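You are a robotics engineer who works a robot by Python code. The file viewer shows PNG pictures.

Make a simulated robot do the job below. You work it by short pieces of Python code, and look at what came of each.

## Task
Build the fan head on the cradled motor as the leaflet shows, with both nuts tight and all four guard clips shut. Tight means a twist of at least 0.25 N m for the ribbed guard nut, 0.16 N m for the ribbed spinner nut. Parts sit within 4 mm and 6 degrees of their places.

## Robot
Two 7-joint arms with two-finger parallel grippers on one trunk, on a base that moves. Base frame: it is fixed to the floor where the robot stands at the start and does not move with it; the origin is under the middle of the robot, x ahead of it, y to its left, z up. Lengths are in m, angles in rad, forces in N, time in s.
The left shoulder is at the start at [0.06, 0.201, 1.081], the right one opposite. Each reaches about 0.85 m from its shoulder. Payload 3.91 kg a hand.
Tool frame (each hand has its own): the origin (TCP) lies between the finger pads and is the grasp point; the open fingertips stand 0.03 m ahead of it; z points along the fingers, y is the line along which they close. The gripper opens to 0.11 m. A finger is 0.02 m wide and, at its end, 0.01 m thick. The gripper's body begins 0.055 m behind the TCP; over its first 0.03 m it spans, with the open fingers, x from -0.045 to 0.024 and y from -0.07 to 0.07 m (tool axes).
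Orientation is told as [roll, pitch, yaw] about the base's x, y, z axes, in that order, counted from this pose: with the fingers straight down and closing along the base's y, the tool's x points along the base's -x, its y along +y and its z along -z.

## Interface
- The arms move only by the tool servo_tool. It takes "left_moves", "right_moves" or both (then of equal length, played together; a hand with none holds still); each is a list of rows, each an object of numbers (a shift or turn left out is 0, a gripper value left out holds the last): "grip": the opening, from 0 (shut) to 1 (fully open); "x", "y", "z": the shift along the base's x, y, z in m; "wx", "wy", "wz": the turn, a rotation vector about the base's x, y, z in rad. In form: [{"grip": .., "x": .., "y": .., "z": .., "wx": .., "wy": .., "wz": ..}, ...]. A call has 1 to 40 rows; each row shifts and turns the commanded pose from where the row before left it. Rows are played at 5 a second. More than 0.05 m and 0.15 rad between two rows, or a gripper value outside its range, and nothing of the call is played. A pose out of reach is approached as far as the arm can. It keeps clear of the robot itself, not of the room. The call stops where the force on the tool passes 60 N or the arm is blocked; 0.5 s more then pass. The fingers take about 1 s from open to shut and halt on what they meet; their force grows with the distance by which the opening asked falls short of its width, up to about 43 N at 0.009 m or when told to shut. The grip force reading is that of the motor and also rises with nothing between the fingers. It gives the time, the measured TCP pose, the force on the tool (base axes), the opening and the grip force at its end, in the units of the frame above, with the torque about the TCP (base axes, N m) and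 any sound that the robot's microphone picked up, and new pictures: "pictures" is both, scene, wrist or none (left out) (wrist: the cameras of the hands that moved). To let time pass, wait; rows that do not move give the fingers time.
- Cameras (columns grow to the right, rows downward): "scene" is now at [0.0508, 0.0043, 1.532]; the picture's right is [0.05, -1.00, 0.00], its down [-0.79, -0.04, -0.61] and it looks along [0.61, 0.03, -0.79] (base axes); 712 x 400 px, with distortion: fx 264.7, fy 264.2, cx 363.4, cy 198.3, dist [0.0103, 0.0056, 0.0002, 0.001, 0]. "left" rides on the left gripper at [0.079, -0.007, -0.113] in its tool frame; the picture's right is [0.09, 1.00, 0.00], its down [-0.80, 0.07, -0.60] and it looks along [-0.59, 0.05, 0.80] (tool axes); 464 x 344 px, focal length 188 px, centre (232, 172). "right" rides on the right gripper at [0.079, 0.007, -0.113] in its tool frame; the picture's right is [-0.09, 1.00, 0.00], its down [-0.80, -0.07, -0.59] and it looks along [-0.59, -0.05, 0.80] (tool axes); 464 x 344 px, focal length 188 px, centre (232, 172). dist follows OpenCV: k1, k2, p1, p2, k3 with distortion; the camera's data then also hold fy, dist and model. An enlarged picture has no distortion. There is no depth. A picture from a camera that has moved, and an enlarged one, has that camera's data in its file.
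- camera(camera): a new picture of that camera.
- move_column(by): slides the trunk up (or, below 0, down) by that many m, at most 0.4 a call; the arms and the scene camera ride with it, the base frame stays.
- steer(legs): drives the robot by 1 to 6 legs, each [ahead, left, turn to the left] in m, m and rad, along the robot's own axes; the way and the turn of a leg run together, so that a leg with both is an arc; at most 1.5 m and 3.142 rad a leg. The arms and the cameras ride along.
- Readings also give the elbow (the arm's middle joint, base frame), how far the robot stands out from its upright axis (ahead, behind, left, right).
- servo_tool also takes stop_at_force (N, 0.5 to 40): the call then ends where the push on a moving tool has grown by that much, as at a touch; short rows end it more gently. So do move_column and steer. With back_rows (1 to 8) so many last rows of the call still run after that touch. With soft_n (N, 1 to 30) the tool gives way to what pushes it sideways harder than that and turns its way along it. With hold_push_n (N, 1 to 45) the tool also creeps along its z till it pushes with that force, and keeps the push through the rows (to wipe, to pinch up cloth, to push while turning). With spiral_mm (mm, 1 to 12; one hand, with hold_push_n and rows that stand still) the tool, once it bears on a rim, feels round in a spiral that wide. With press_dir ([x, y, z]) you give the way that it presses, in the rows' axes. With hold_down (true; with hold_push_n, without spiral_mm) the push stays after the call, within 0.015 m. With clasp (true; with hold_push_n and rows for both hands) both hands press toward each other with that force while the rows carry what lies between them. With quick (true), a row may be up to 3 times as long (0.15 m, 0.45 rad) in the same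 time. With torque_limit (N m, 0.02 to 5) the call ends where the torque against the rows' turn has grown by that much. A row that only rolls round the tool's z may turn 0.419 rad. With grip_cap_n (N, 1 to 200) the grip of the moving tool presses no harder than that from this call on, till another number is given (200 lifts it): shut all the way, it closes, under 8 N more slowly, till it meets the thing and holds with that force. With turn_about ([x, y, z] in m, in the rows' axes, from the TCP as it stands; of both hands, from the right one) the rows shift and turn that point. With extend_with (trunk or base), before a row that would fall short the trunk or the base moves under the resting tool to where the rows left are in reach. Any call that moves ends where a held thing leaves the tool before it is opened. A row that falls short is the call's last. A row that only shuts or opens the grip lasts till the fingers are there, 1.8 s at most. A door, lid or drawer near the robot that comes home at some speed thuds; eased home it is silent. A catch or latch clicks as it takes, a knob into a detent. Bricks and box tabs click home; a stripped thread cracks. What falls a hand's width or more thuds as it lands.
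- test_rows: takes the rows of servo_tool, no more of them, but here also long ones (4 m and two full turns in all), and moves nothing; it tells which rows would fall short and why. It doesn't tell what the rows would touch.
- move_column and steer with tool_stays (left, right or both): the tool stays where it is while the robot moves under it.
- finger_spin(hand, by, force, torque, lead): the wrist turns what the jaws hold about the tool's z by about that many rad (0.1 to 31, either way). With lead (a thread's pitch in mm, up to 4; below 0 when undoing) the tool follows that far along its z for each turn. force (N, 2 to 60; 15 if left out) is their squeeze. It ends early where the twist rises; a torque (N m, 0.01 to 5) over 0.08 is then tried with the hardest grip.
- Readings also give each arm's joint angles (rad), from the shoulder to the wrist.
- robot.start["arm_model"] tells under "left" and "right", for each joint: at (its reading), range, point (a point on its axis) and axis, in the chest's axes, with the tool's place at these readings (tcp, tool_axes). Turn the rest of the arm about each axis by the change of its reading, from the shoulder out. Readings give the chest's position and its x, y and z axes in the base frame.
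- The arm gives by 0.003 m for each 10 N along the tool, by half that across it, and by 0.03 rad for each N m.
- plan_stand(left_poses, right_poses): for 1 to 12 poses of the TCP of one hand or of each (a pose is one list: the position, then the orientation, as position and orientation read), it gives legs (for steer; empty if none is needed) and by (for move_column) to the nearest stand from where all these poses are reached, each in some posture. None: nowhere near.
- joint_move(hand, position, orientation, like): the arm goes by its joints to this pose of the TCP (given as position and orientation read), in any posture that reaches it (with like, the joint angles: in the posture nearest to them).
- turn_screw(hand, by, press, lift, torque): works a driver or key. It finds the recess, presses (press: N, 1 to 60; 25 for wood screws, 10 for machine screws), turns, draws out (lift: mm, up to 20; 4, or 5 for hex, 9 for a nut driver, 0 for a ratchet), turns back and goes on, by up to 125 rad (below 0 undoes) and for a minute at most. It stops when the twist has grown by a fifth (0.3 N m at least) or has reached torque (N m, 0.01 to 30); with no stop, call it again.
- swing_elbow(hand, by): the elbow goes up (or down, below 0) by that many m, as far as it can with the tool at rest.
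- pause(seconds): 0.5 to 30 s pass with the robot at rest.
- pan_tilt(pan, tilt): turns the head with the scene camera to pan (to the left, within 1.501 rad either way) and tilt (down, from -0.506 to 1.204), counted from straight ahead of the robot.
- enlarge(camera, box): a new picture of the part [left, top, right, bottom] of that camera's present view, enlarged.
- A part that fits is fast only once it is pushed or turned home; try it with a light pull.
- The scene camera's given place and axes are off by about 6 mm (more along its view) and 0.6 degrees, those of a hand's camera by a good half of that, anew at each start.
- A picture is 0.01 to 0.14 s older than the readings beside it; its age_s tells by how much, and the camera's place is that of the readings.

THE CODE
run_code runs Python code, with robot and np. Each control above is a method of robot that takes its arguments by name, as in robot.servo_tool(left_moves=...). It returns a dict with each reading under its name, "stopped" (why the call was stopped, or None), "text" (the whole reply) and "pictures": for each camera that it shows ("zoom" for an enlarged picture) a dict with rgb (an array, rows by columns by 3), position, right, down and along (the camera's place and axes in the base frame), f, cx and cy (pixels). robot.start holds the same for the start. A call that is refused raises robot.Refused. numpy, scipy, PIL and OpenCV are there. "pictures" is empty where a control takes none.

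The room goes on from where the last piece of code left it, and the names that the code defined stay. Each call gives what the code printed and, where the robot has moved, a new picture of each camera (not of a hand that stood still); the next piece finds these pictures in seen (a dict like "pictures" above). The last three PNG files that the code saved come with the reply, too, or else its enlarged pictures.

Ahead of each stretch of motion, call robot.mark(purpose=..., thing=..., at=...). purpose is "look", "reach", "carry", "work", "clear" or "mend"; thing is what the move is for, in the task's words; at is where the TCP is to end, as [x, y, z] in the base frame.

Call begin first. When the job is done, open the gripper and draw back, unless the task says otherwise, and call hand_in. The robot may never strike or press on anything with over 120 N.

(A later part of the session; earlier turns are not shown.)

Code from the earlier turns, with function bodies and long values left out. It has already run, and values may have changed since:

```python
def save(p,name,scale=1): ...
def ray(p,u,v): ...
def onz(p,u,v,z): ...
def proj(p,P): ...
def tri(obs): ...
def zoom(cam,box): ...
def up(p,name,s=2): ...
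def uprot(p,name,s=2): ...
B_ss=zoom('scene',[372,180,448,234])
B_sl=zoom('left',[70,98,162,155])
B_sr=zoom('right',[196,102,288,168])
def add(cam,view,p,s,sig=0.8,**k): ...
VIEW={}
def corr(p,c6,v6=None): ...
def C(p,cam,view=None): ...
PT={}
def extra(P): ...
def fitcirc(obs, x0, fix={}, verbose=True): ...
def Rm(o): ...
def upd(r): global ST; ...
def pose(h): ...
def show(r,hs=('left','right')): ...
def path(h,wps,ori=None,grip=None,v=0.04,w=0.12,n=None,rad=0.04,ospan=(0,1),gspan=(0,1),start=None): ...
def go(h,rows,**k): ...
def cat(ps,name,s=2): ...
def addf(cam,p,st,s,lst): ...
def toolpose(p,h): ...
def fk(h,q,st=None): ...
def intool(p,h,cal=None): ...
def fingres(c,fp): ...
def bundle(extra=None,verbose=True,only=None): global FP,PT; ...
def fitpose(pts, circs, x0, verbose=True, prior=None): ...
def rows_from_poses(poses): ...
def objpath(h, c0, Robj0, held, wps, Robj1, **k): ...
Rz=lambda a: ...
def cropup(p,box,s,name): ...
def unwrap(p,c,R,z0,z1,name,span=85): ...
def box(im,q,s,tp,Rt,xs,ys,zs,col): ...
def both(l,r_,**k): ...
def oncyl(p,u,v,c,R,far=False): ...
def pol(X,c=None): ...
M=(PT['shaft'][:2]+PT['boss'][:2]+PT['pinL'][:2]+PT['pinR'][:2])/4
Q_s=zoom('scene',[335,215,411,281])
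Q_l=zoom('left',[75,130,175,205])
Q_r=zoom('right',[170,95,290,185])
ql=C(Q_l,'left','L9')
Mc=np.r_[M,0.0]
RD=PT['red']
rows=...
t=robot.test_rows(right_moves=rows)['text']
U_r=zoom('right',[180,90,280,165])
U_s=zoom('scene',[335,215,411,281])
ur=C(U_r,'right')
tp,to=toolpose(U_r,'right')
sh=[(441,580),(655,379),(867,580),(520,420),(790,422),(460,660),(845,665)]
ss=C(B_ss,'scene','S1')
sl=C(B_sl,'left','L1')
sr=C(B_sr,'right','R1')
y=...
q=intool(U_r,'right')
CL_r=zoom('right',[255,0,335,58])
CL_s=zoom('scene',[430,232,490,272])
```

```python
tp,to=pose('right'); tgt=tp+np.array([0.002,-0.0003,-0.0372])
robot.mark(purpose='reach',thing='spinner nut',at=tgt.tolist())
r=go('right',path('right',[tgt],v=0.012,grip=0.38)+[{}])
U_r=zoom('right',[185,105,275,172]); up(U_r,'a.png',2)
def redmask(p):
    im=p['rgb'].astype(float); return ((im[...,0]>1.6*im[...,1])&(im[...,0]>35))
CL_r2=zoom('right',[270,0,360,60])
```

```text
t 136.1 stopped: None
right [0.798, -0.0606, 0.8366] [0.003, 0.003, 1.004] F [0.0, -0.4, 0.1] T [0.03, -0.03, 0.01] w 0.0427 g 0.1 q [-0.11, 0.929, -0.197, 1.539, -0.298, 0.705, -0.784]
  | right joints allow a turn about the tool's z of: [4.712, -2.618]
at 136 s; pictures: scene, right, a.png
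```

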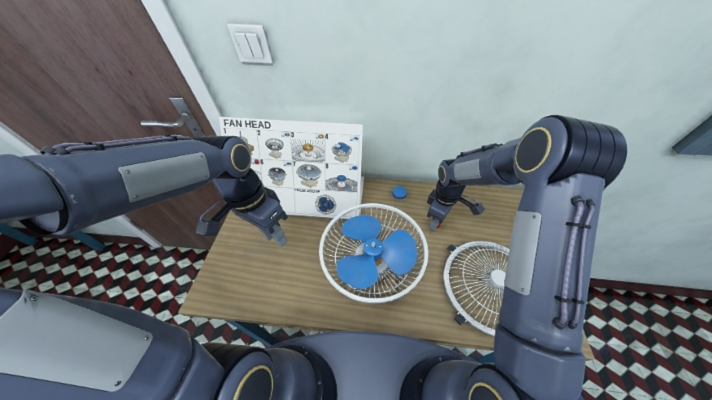

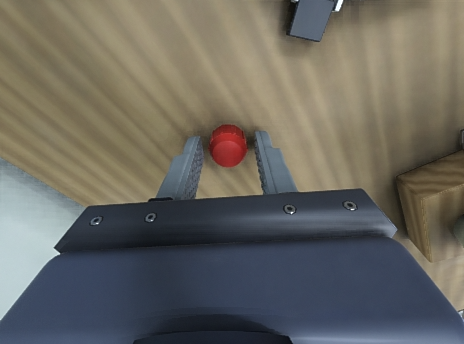

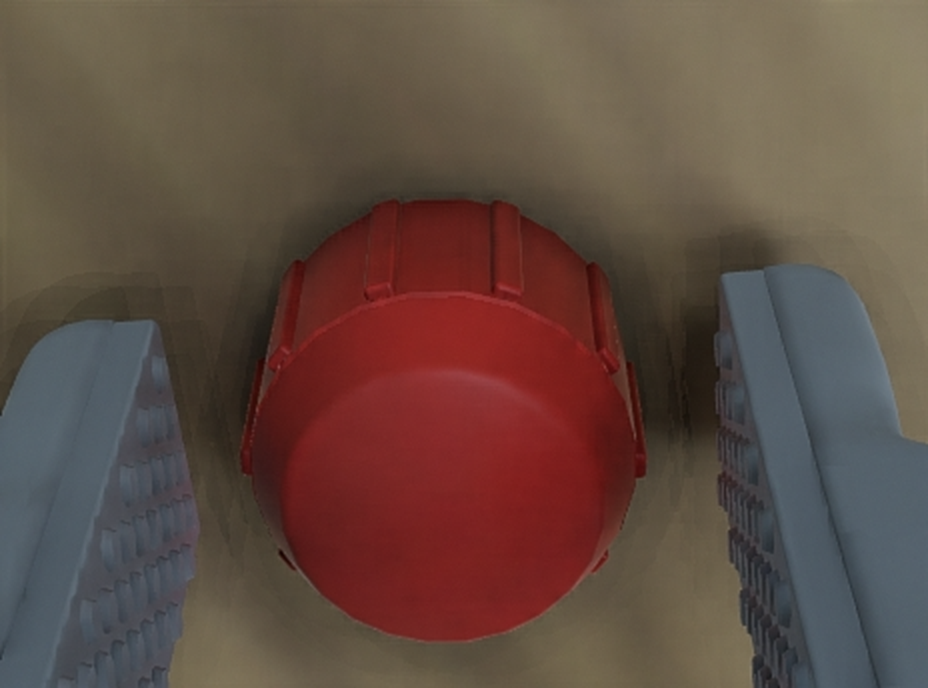

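```python
q=intool(U_r,'right'); tp,to=pose('right')
sh=[(252,462),(445,293),(636,465),(330,326),(560,327),(268,535),(618,535)]
yt=fitcirc([(q,2,sh)],[0,0,0.018,0.015],{2:tp[2]-0.8189}); yt2=fitcirc([(q,2,sh)],[0,0,0.018,0.015],{3:0.01485})
r=go('right',[dict(grip=0.32),dict(grip=0.0),{}],grip_cap_n=30)
if 0.025<r['right_gripper_width']<0.034:
    tp,to=pose('right'); yaw=1.9
    off=Rm([0,0,yaw])@np.array([yt[0],0,0]); tgt=np.array([M[0]-off[0],M[1]-off[1],0.969+0.006+(tp[2]-0.8027)]); print(tgt)
    robot.mark(purpose='carry',thing='spinner nut',at=tgt.tolist())
    rows=path('right',[[tp[0],tp[1],1.03],[tgt[0]+0.015,tgt[1]-0.018,1.03],tgt],ori=[0,0,yaw],v=0.035,rad=0.05,ospan=(0.15,0.9))
    t=robot.test_rows(right_moves=rows)['text']; print(len(rows),t)
    if 'every row' in t: r=go('right',rows+[{}])
    V_r=zoom('right',[180,85,280,175]); up(V_r,'a.png',3)
    V_l=zoom('left',[70,140,160,207]); up(V_l,'b.png',3)
    V_s=zoom('scene',[335,210,411,276]); up(V_s,'c.png',2)
```

```text
[ 0.0012 -0.0001  0.0177  0.0148] rms mm 0.11
[ 0.0009 -0.0002  0.0182  0.0149] rms mm 0.11
t 137.7 stopped: None
right [0.798, -0.0607, 0.8369] [0.005, 0.005, 1.004] F [-0.4, -1.3, 2.0] T [0.02, -0.01, 0.04] w 0.0283 g 26.4 q [-0.11, 0.929, -0.197, 1.538, -0.298, 0.709, -0.784]
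  | right joints allow a turn about the tool's z of: [4.712, -2.618]
[0.6279 0.1399 1.0092]
16 every row is in reach
t 141.7 stopped: None
right [0.6279, 0.1407, 1.0098] [-0.001, -0.003, 1.9] F [-0.5, -0.3, -0.2] T [0.0, 0.0, 0.02] w 0.0283 g 26.9 q [-0.583, 0.534, 0.115, 1.888, -0.393, 0.984, -0.953]
  | right joints allow a turn about the tool's z of: [5.236, -2.618]
at 142 s; pictures: scene, right, a.png, b.png, c.png
```

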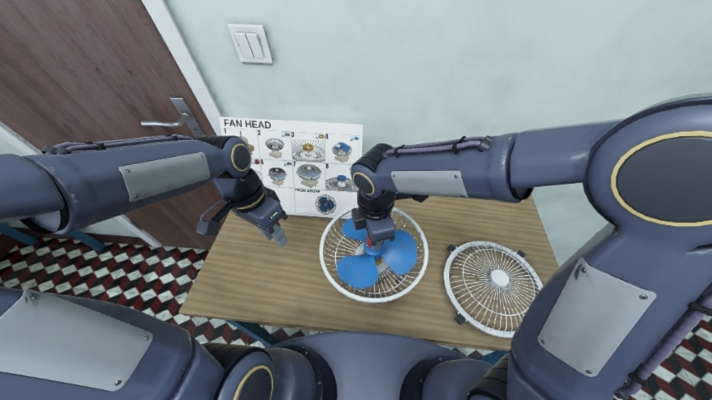

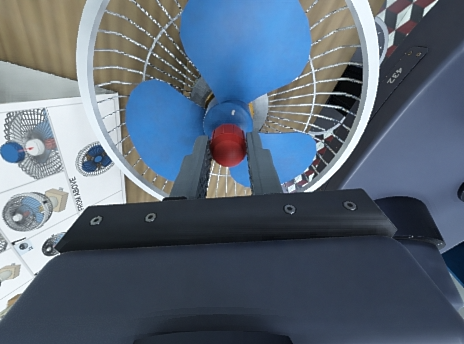

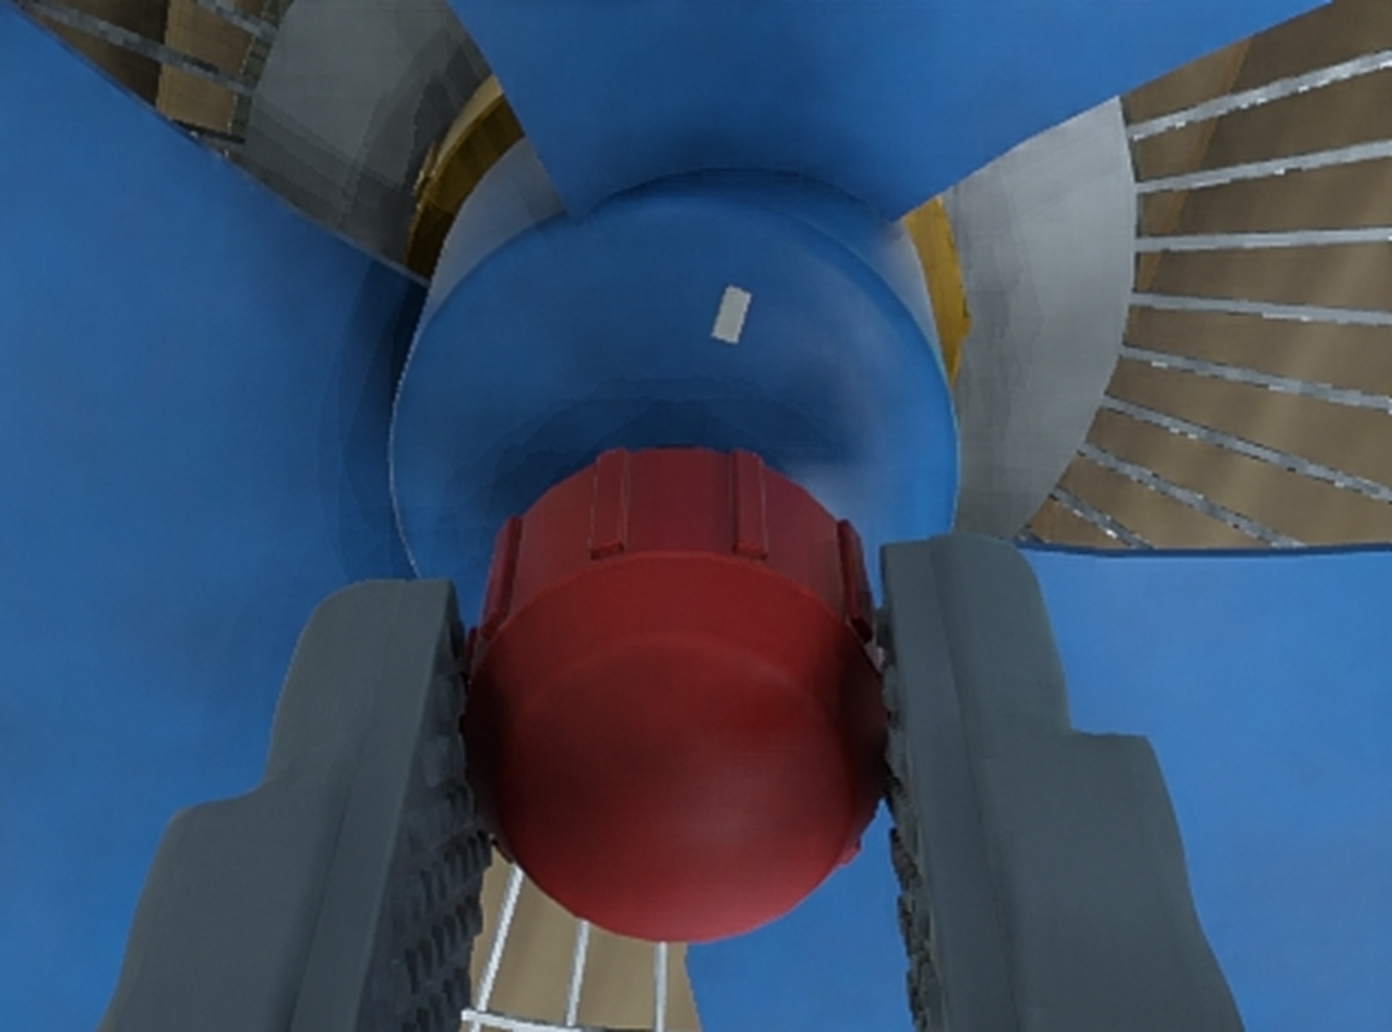

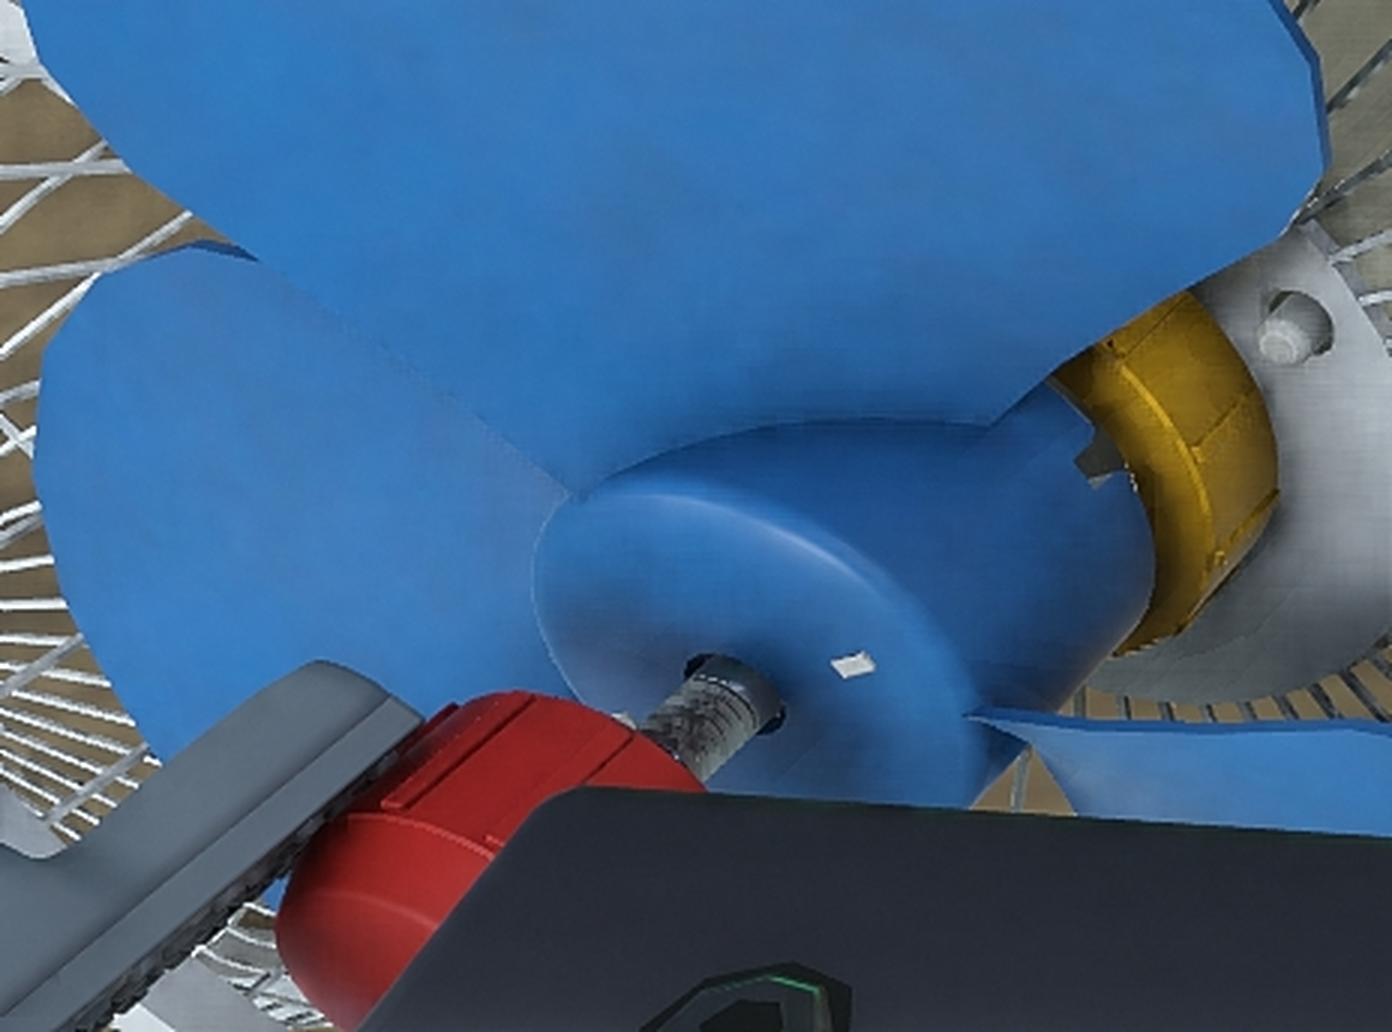

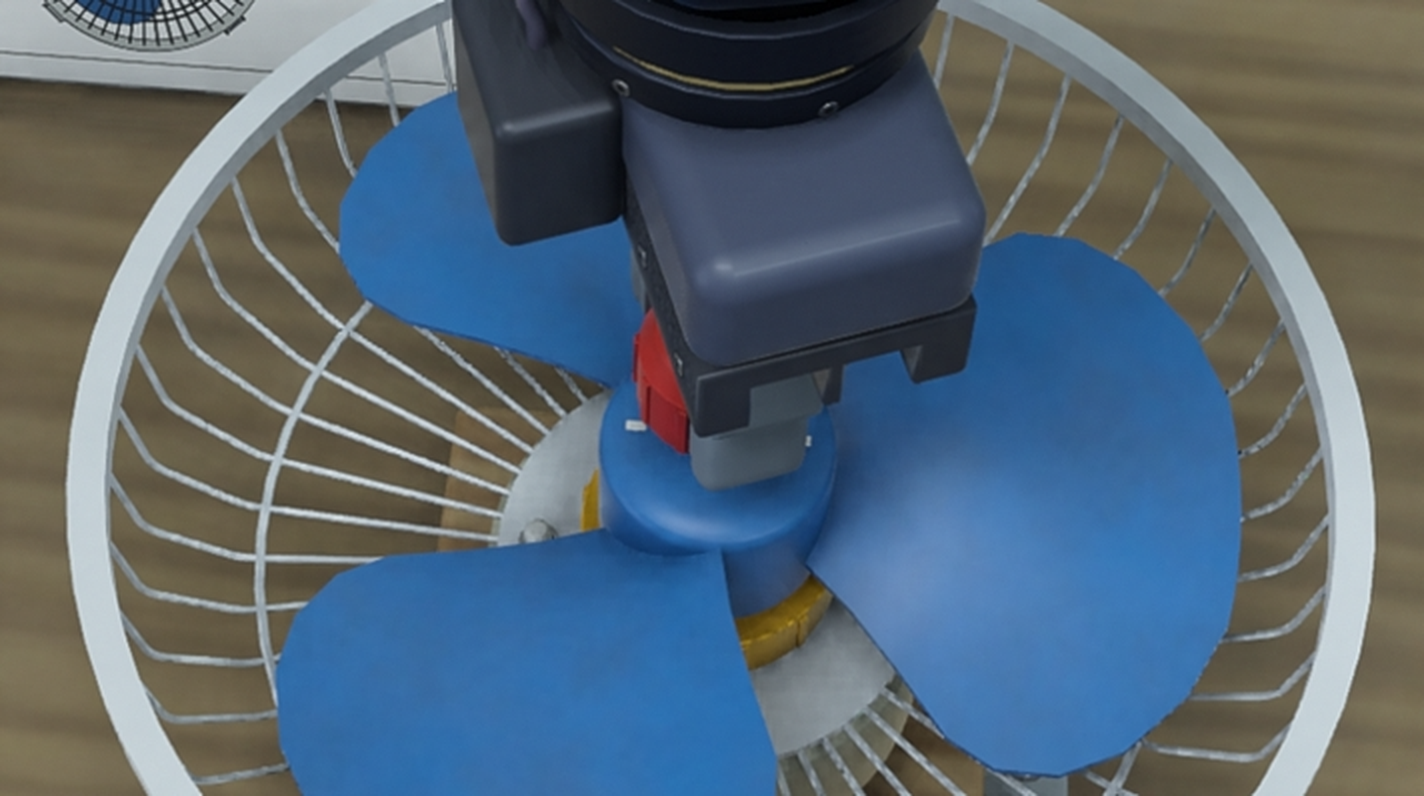

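```python
add('scene','S11',U_s,2,sL=(634,368),sR=(798,382),shaft=(716,337),bRn=(1066,754))
add('right','R10',Q_r,2,1.0,sL=(611,432),sR=(303,480),shaft=(457,538),pinL=(739,210))
add('scene','S12',V_s,2,sL=(635,426))
add('left','L12',V_l,3,1.0,sL=(852,664),pinL=(1279,343))
add('right','R12',V_r,3,1.0,sR=(731,314))
extra0=extra
def extra(P): return extra0(P)+[(P['sL'][2]-P['sR'][2])/2e-4]
bundle(extra,only=['shaft','sL','sR'])
M=(PT['shaft'][:2]+PT['boss'][:2]+PT['pinL'][:2]+PT['pinR'][:2])/4
vr,vl,vs=C(V_r,'right','R12'),C(V_l,'left','L12'),C(V_s,'scene','S12')
shr=[(466,735),(680,554),(886,735),(545,595),(810,598),(485,810),(872,812)]
c,R=fitpose([],[(vr,3,.01485,0,shr),(vr,3,.01485,-0.0155,[(680,448),(560,485),(800,486)]),(vl,3,.01485,0,[(350,815),(420,822),(490,861)]),(vl,3,.01485,-0.0155,[(510,692),(580,705),(650,741),(700,785)]),(vs,2,.01485,0,[(636,350),(650,388),(685,413)])],[0.628,0.139,0.99,0,0,0],prior=lambda x:[x[5]*100,x[3]*50,x[4]*50])
print(M,'offset',c[:2]-M,VIEW['R12'],toolpose(V_r,'right'))
fitcirc([(intool(V_r,'right'),3,shr)],[0,0,0.018,0.015],{3:0.01485})
print('hub seen from right');fitcirc([(vr,3,[(390,450),(959,450),(412,575),(410,360),(945,370)])],[0.628,0.139,0.95,0.0236],{2:PT['sL'][2]-0.003})
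```

```text
cost 50.51139468245252 n 271 FP [-0.0002  0.0011 -0.0004]
[('S0', 'scrL', array([ 1.3, -3.1])), ('S0', 'bRn', array([ 1.2, -1.1])), ('L0', 'bLf', array([-1.5, -1.1])), ('S9', 't9', array([-0.1, -2.1]))]
scene [-0.001  -0.0009  0.0082  0.0013 -0.0043  0.0003] [0.0009 0.0011 0.0012 0.0015 0.0013 0.0011]
left [-0.0006 -0.0001 -0.0009  0.0021 -0.0041  0.0017] [0.0003 0.0006 0.001  0.0016 0.0015 0.0012]
right [ 0.0028  0.0008  0.0035 -0.0058  0.0011 -0.    ] [0.0003 0.0006 0.001  0.0015 0.0013 0.0012]
sL [0.6293 0.1548 0.9535] [0.0004 0.0003 0.001 ]
sR [0.6277 0.122  0.9534] [0.0004 0.0003 0.001 ]
shaft [0.6284 0.1387 0.9689] [0.0003 0.0003 0.001 ]
centre [0.6274 0.1399 0.9898] euler deg [0.0041 0.2696 0.    ] axis [ 0.0047 -0.0001  1.    ] rms 0.53
[0.6283 0.1387] offset [-0.001   0.0013] [ 0.0001  0.0002  0.0001 -0.0001  0.0001  0.    ] (array([0.6273, 0.14  , 1.0101]), array([-0.0025, -0.0047,  1.9019]))
[-0.0008 -0.0001  0.0219  0.0149] rms mm 0.07
hub seen from right
[0.6284 0.1384 0.9505 0.024 ] rms mm 0.16
at 142 s; pictures: none, as the robot has not moved
```

```python
robot.mark(purpose='carry',thing='spinner nut',at=[0.6283,0.1395,0.995])
rows=[dict(x=0.0006,y=-0.0008,z=-0.002,wx=0.001,wy=0.002),dict(z=-0.002)]+[dict(z=-0.0012)]*13
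r=go('right',rows,stop_at_force=4)
V_r=zoom('right',[180,85,280,175]); up(V_r,'a.png',2)
V_l=zoom('left',[70,140,160,207]); up(V_l,'b.png',3)
```

```text
t 144.6 stopped: stopped in row 12 (right hand): the force on the tool changed by as much as was asked; the commanded pose now lies on the row's line, as far along as the tool got
right [0.6281, 0.1398, 0.9955] [-0.001, -0.004, 1.9] F [-0.3, 2.5, -1.2] T [0.02, -0.01, 0.03] w 0.0283 g 26.8 q [-0.574, 0.559, 0.106, 1.906, -0.407, 0.939, -0.948]
  | right joints allow a turn about the tool's z of: [5.236, -2.618]
  | stopped in row 12 (right hand): the force on the tool changed by as much as was asked; the commanded pose now lies on the row's line, as far along as the tool got
at 145 s; pictures: scene, right, a.png, b.png
```

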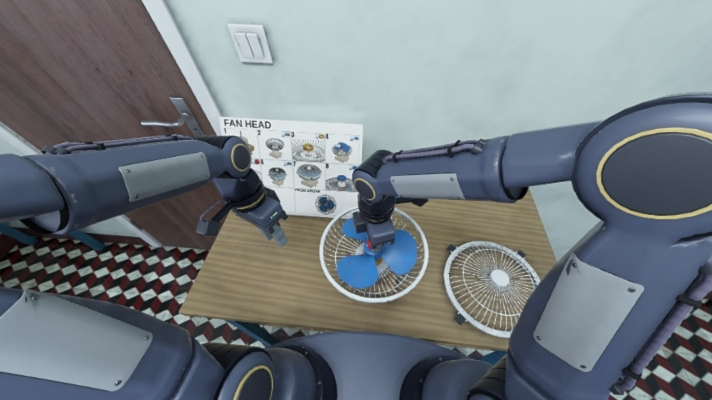

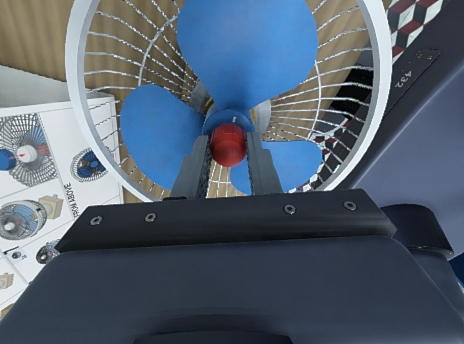

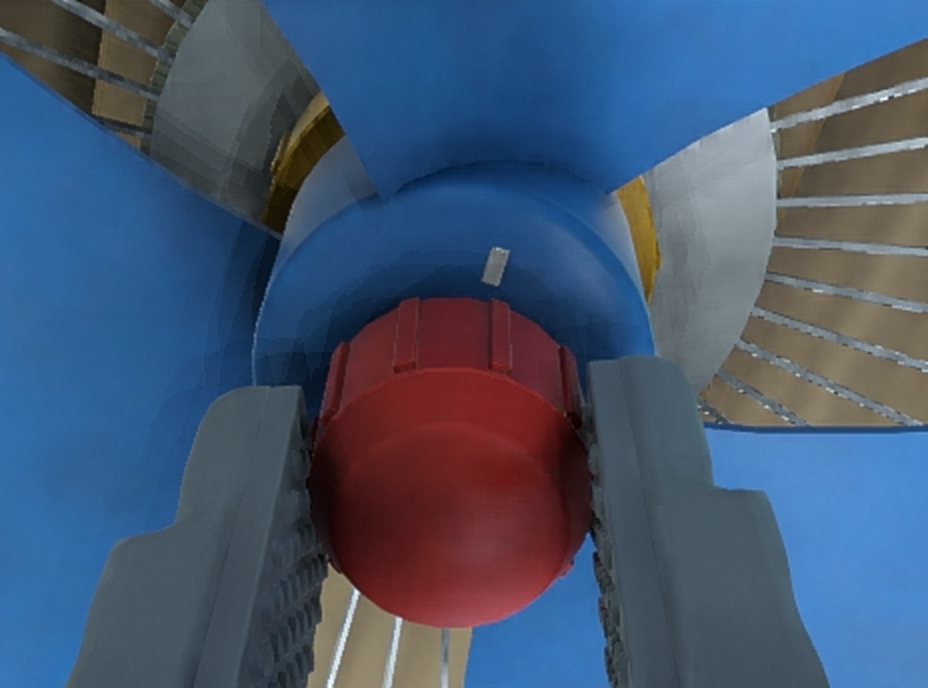

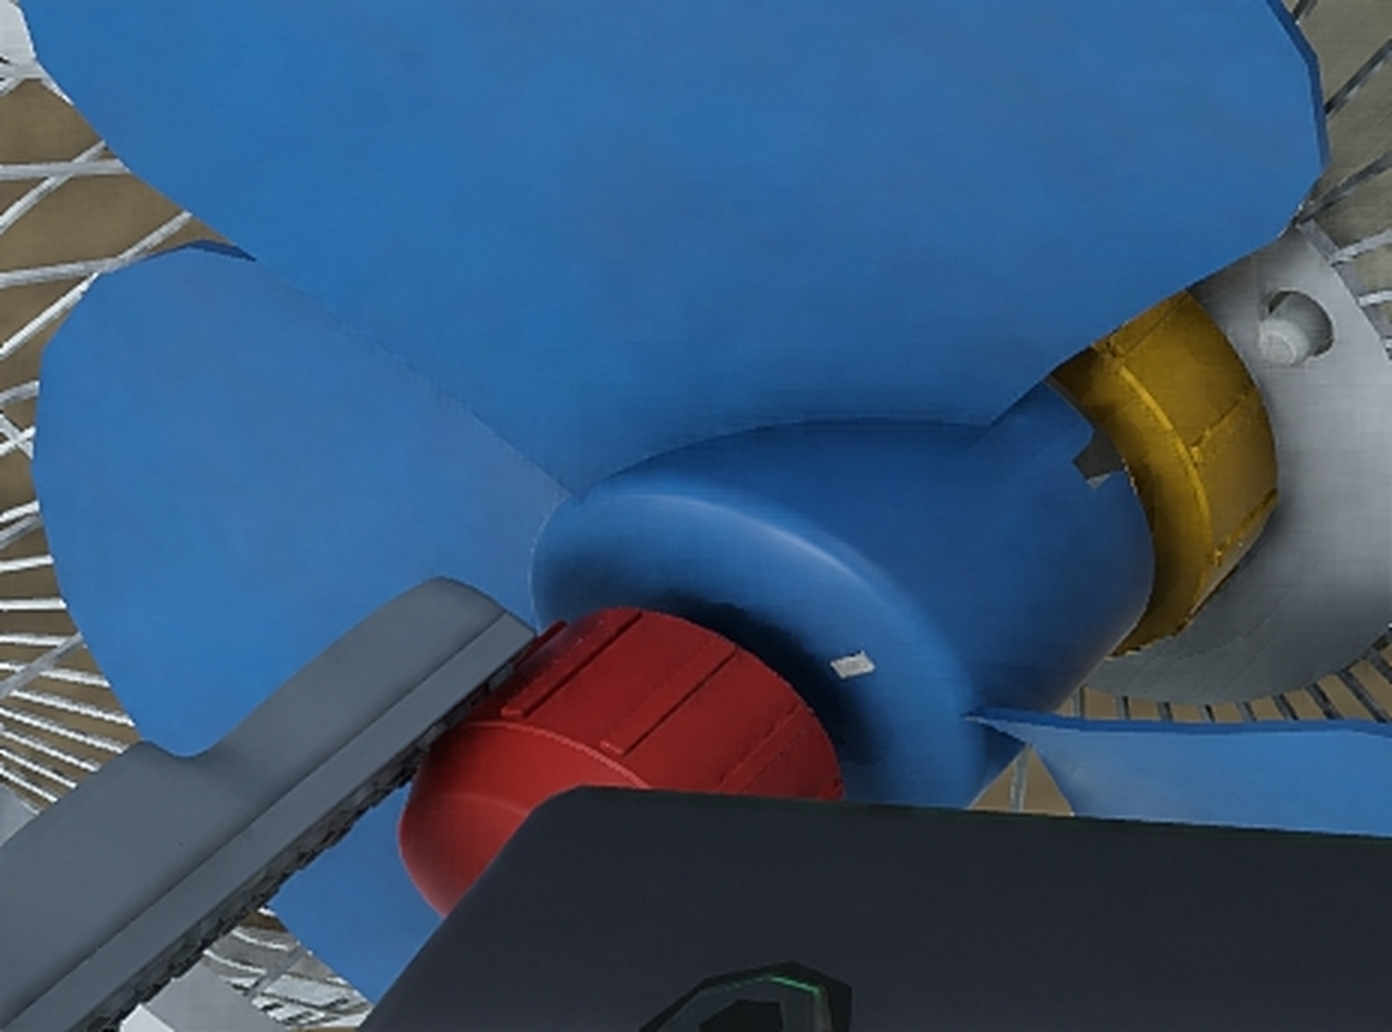

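```python
robot.mark(purpose='work',thing='spinner nut',at=[0.6283,0.1398,0.993])
r=go('right',[dict(z=-0.001,y=0.0003),{}])
V0=zoom('left',[100,165,145,200])
r=upd(robot.finger_spin(hand='right',by=6.3,force=15,lead=1.25)); show(r,('right',))
V_r=zoom('right',[180,85,280,175]); up(V_r,'a.png',2)
V_l=zoom('left',[70,140,160,207]); up(V_l,'b.png',3)
```

```text
t 145.0 stopped: None
right [0.6281, 0.1398, 0.9955] [-0.001, -0.003, 1.9] F [-0.3, -1.6, 1.3] T [-0.02, -0.02, -0.02] w 0.0283 g 26.7 q [-0.576, 0.56, 0.106, 1.904, -0.407, 0.941, -0.946]
  | right joints allow a turn about the tool's z of: [5.236, -2.618]
t 164.1 stopped: None
right [0.6285, 0.1393, 0.9945] [0.006, 0.004, -1.271] F [0.3, 0.5, 0.0] T [0.0, -0.01, 0.01] w 0.0448 g 0.2 q [-1.185, 0.672, -0.693, 1.909, 0.155, 0.88, 1.726]
  | fingers rolled: 6.301
  | strokes: 3
at 164 s; pictures: scene, right, a.png, b.png
```

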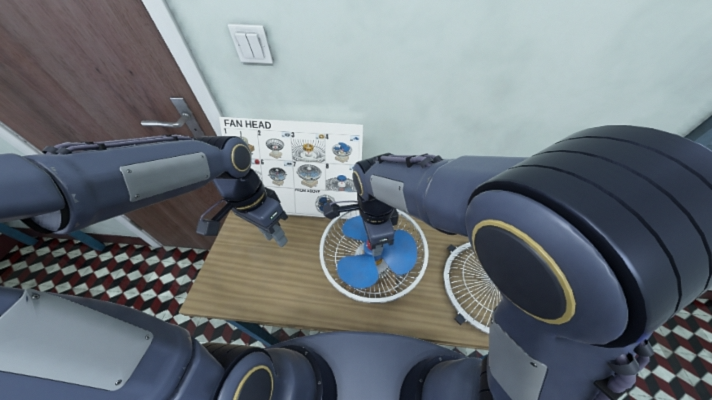

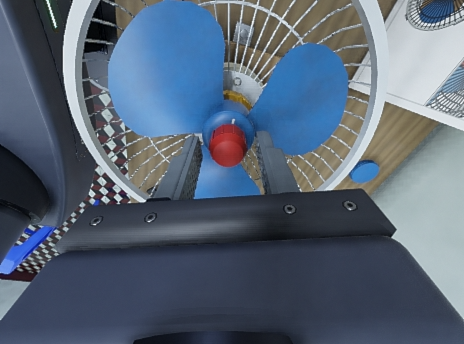

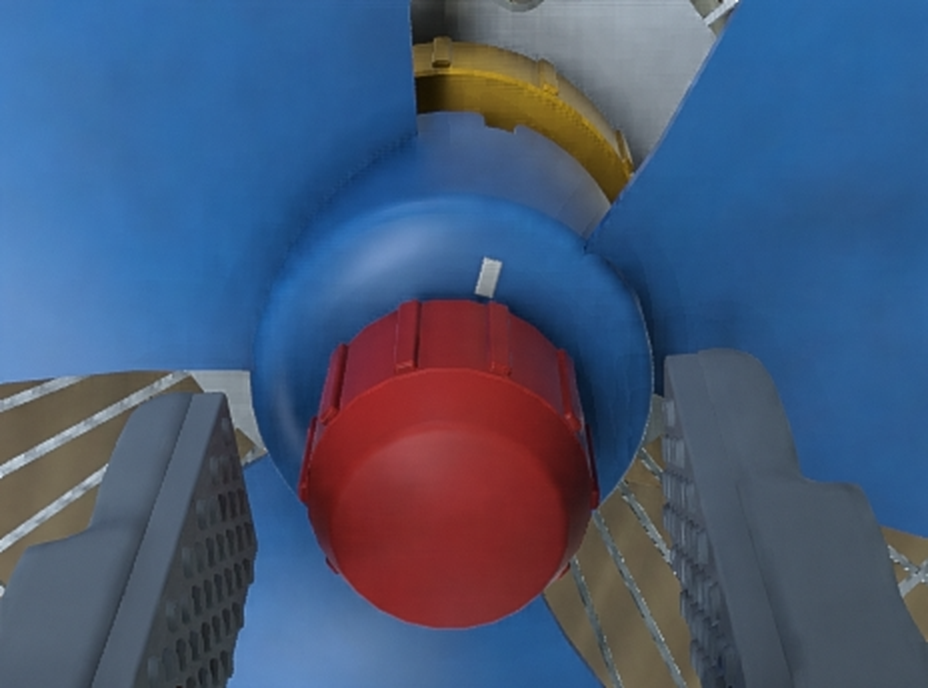

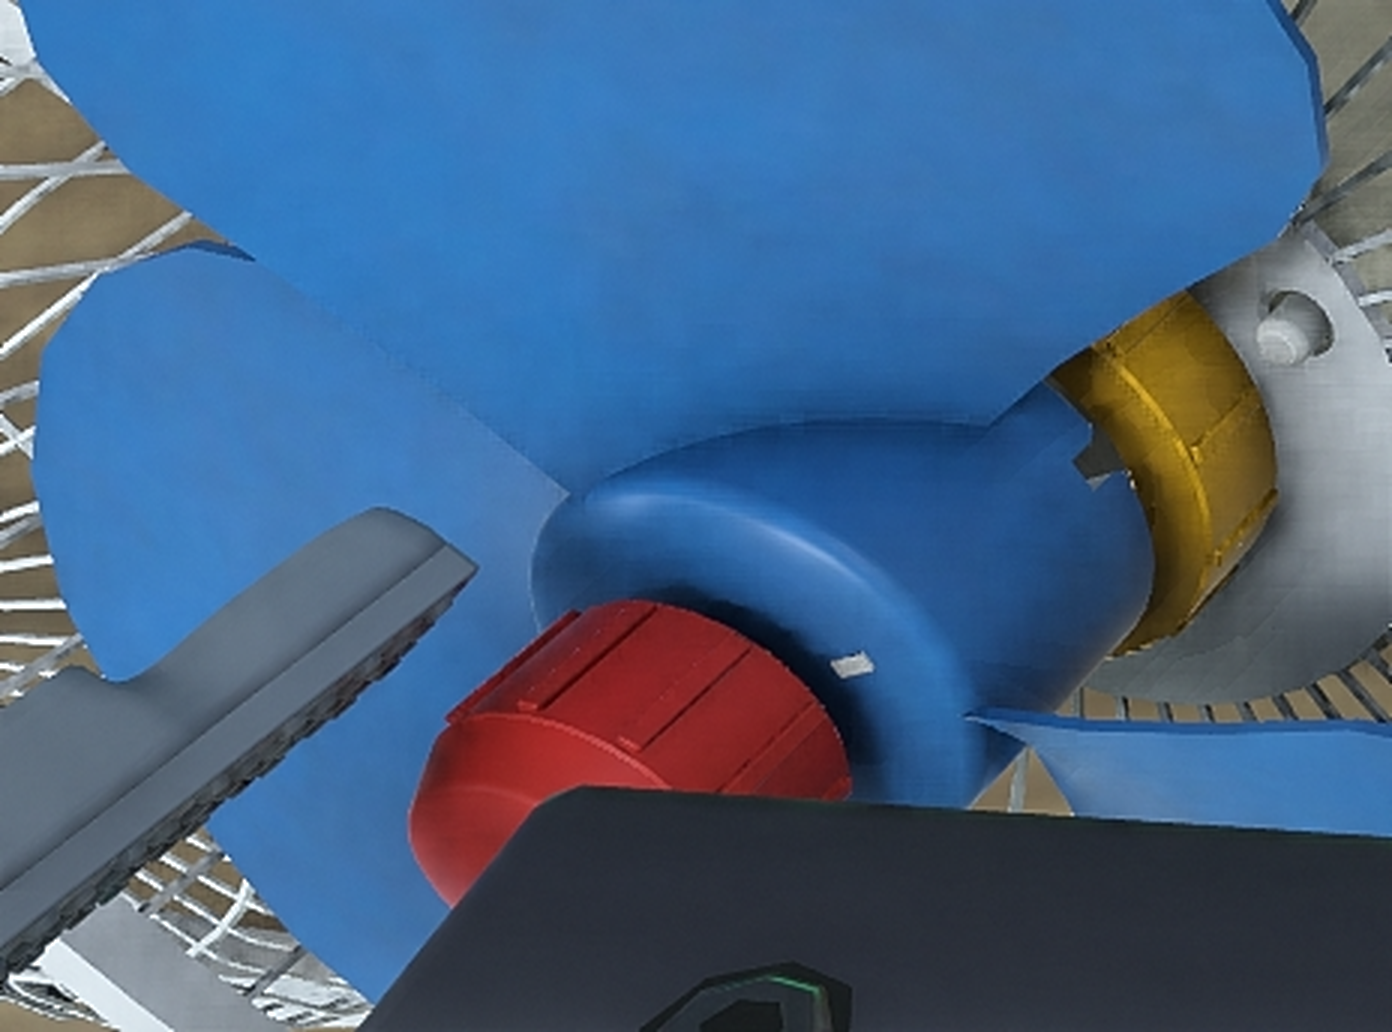

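```python
robot.mark(purpose='work',thing='spinner nut',at=[0.6283,0.1393,0.988])
r=upd(robot.finger_spin(hand='right',by=31,force=15,lead=1.25,torque=0.24)); show(r,('right',))
V_r=zoom('right',[180,85,280,175]); up(V_r,'a.png',2)
V_l=zoom('left',[70,140,160,207]); up(V_l,'b.png',3)
```

```text
t 225.7 stopped: None
right [0.6305, 0.14, 0.9924] [-0.005, 0.005, -3.035] F [-0.2, 0.0, 1.0] T [0.0, -0.02, 0.04] w 0.0448 g 0.1 q [-1.482, 1.002, -1.211, 1.913, 0.703, 1.049, 3.014]
  | fingers rolled: 17.453
  | strokes: 7
at 226 s; pictures: scene, right, a.png, b.png
```

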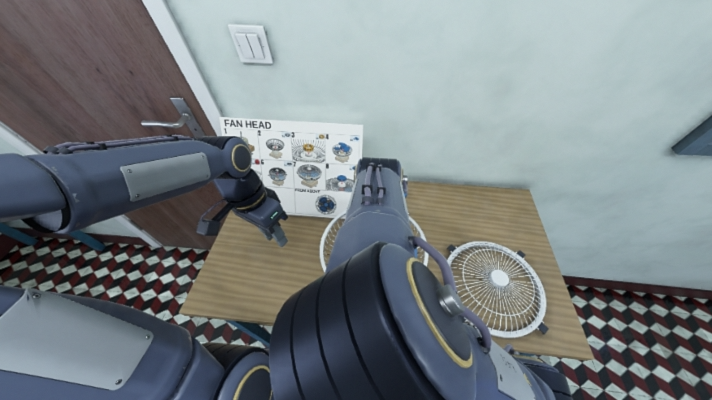

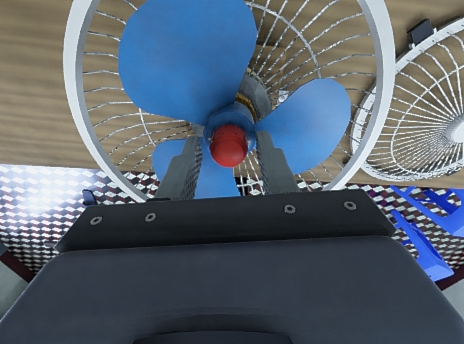

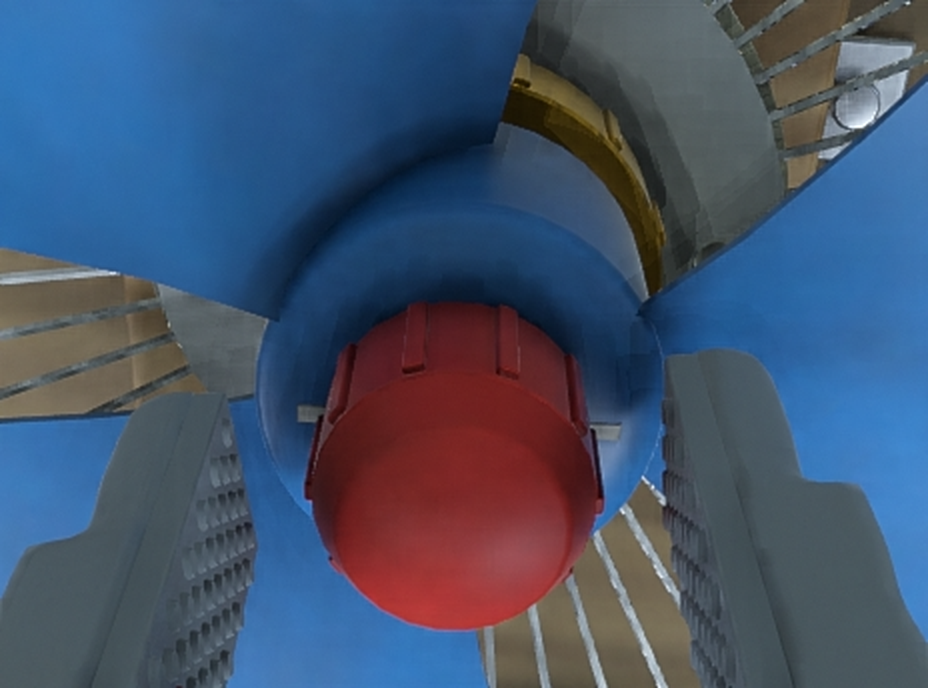

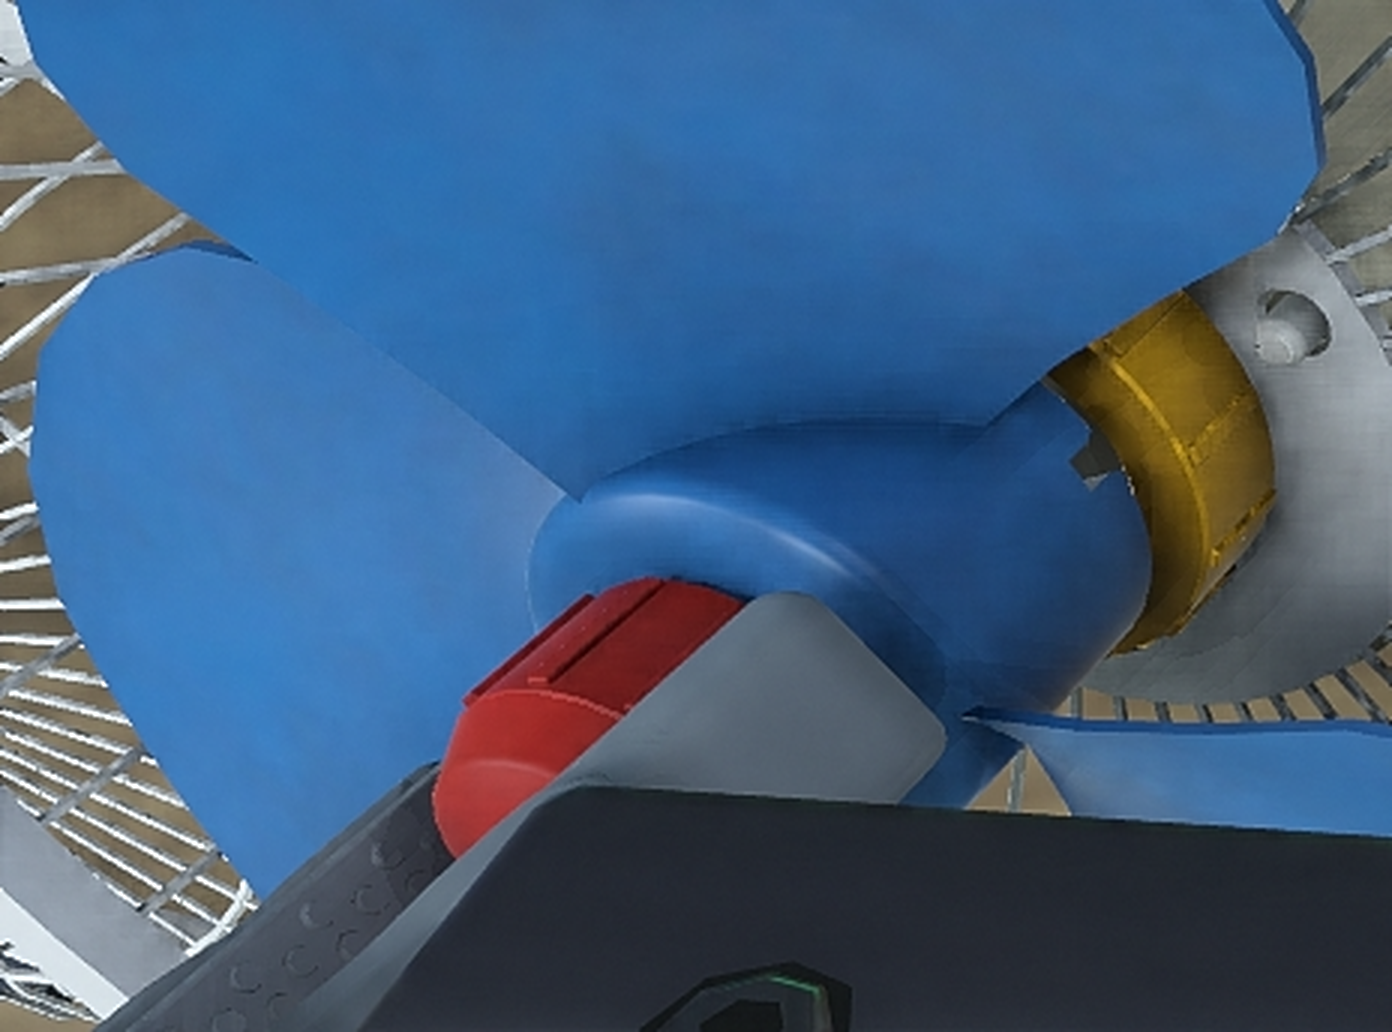

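```python
tp,to=pose('right'); n=16
k=np.arange(n)+.5; s=np.minimum(1,np.minimum(k,n-k)/2); s/=s.sum()
d=np.array([0.6285-0.630,0.139-0.1398,-0.0012]); tot=1.8-to[2]
rows=[dict(wz=float(tot*a)) for a in s]+[dict(x=float(d[0]),y=float(d[1]),z=float(d[2])),{}]
print(robot.test_rows(right_moves=rows)['text'], tot*s.max())
robot.mark(purpose='work',thing='spinner nut',at=[0.6285,0.139,0.9885])
r=go('right',rows)
V_r=zoom('right',[180,85,280,175]); up(V_r,'a.png',2)
```

```text
every row is in reach 0.34535714285714286
t 229.3 stopped: None
right [0.6267, 0.1383, 0.9899] [-0.004, 0.006, 1.805] F [0.8, 0.9, -0.7] T [-0.01, -0.02, 0.03] w 0.0448 g 0.0 q [-0.707, 0.569, -0.056, 1.913, -0.326, 0.904, -0.918]
  | right joints allow a turn about the tool's z of: [5.061, -2.793]
at 229 s; pictures: scene, right, a.png
```

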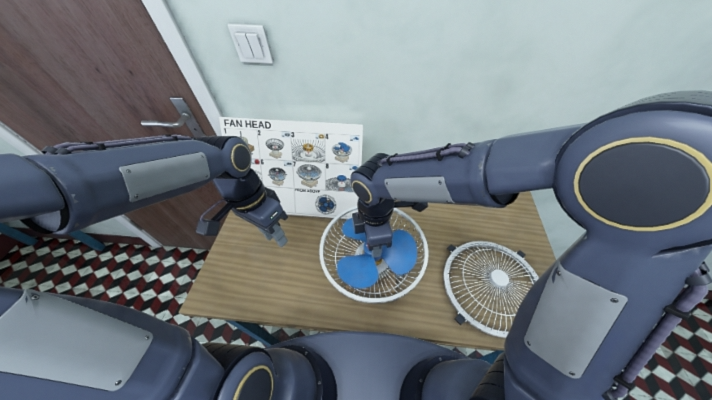

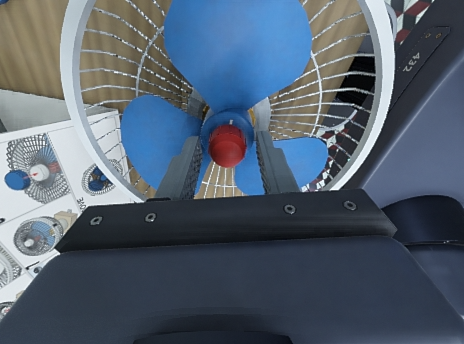

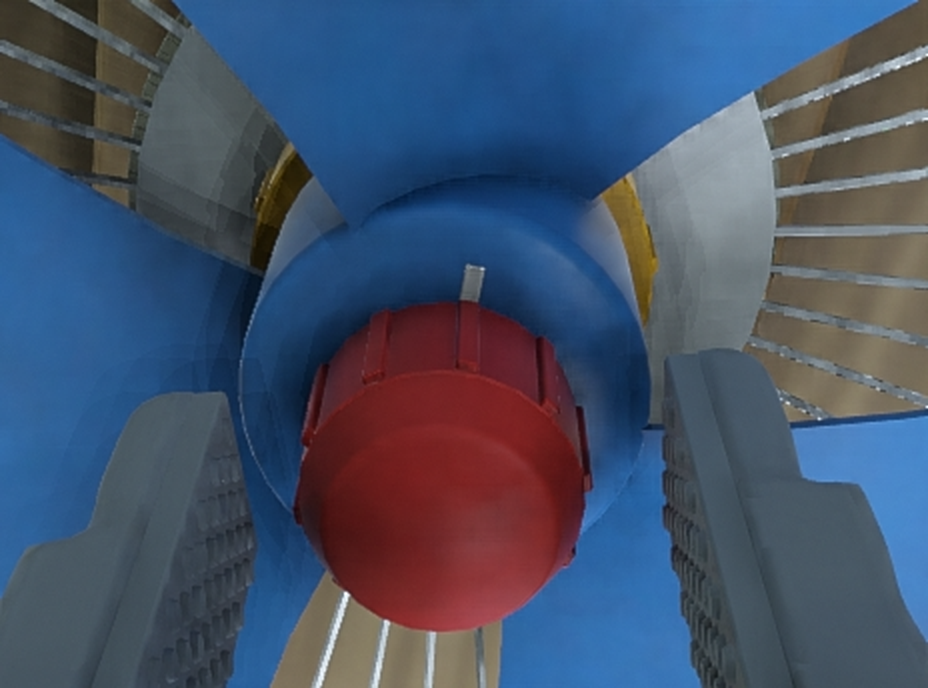

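```python
robot.mark(purpose='work',thing='spinner nut',at=[0.6283,0.139,0.988])
r=go('right',[dict(x=0.0011,y=0.0003,wy=-0.003,grip=0.34)],grip_cap_n=200)
r=upd(robot.finger_spin(hand='right',by=18,force=15,lead=1.25,torque=0.24)); show(r,('right',))
V_r=zoom('right',[180,85,280,175]); up(V_r,'a.png',2)
V_l=zoom('left',[70,140,160,207]); up(V_l,'b.png',3)
```

```text
t 230.1 stopped: None
right [0.6282, 0.1378, 0.9897] [-0.009, 0.011, 1.803] F [0.6, -1.0, -0.5] T [0.02, -0.02, -0.02] w 0.0378 g 0.0 q [-0.71, 0.569, -0.059, 1.915, -0.332, 0.899, -0.911]
  | right joints allow a turn about the tool's z of: [5.061, -2.793]
t 265.6 stopped: the twist at the wrist rose to the torque asked for
right [0.6293, 0.1394, 0.9908] [-0.011, -0.002, -0.137] F [-0.9, 0.1, -0.7] T [-0.03, 0.01, 0.02] w 0.0445 g 0.1 q [-1.004, 0.616, -0.442, 1.902, -0.056, 0.88, 0.784]
  | fingers rolled: 4.782
  | strokes: 5
  | stopped: the twist at the wrist rose to the torque asked for
at 266 s; pictures: scene, right, a.png, b.png
```

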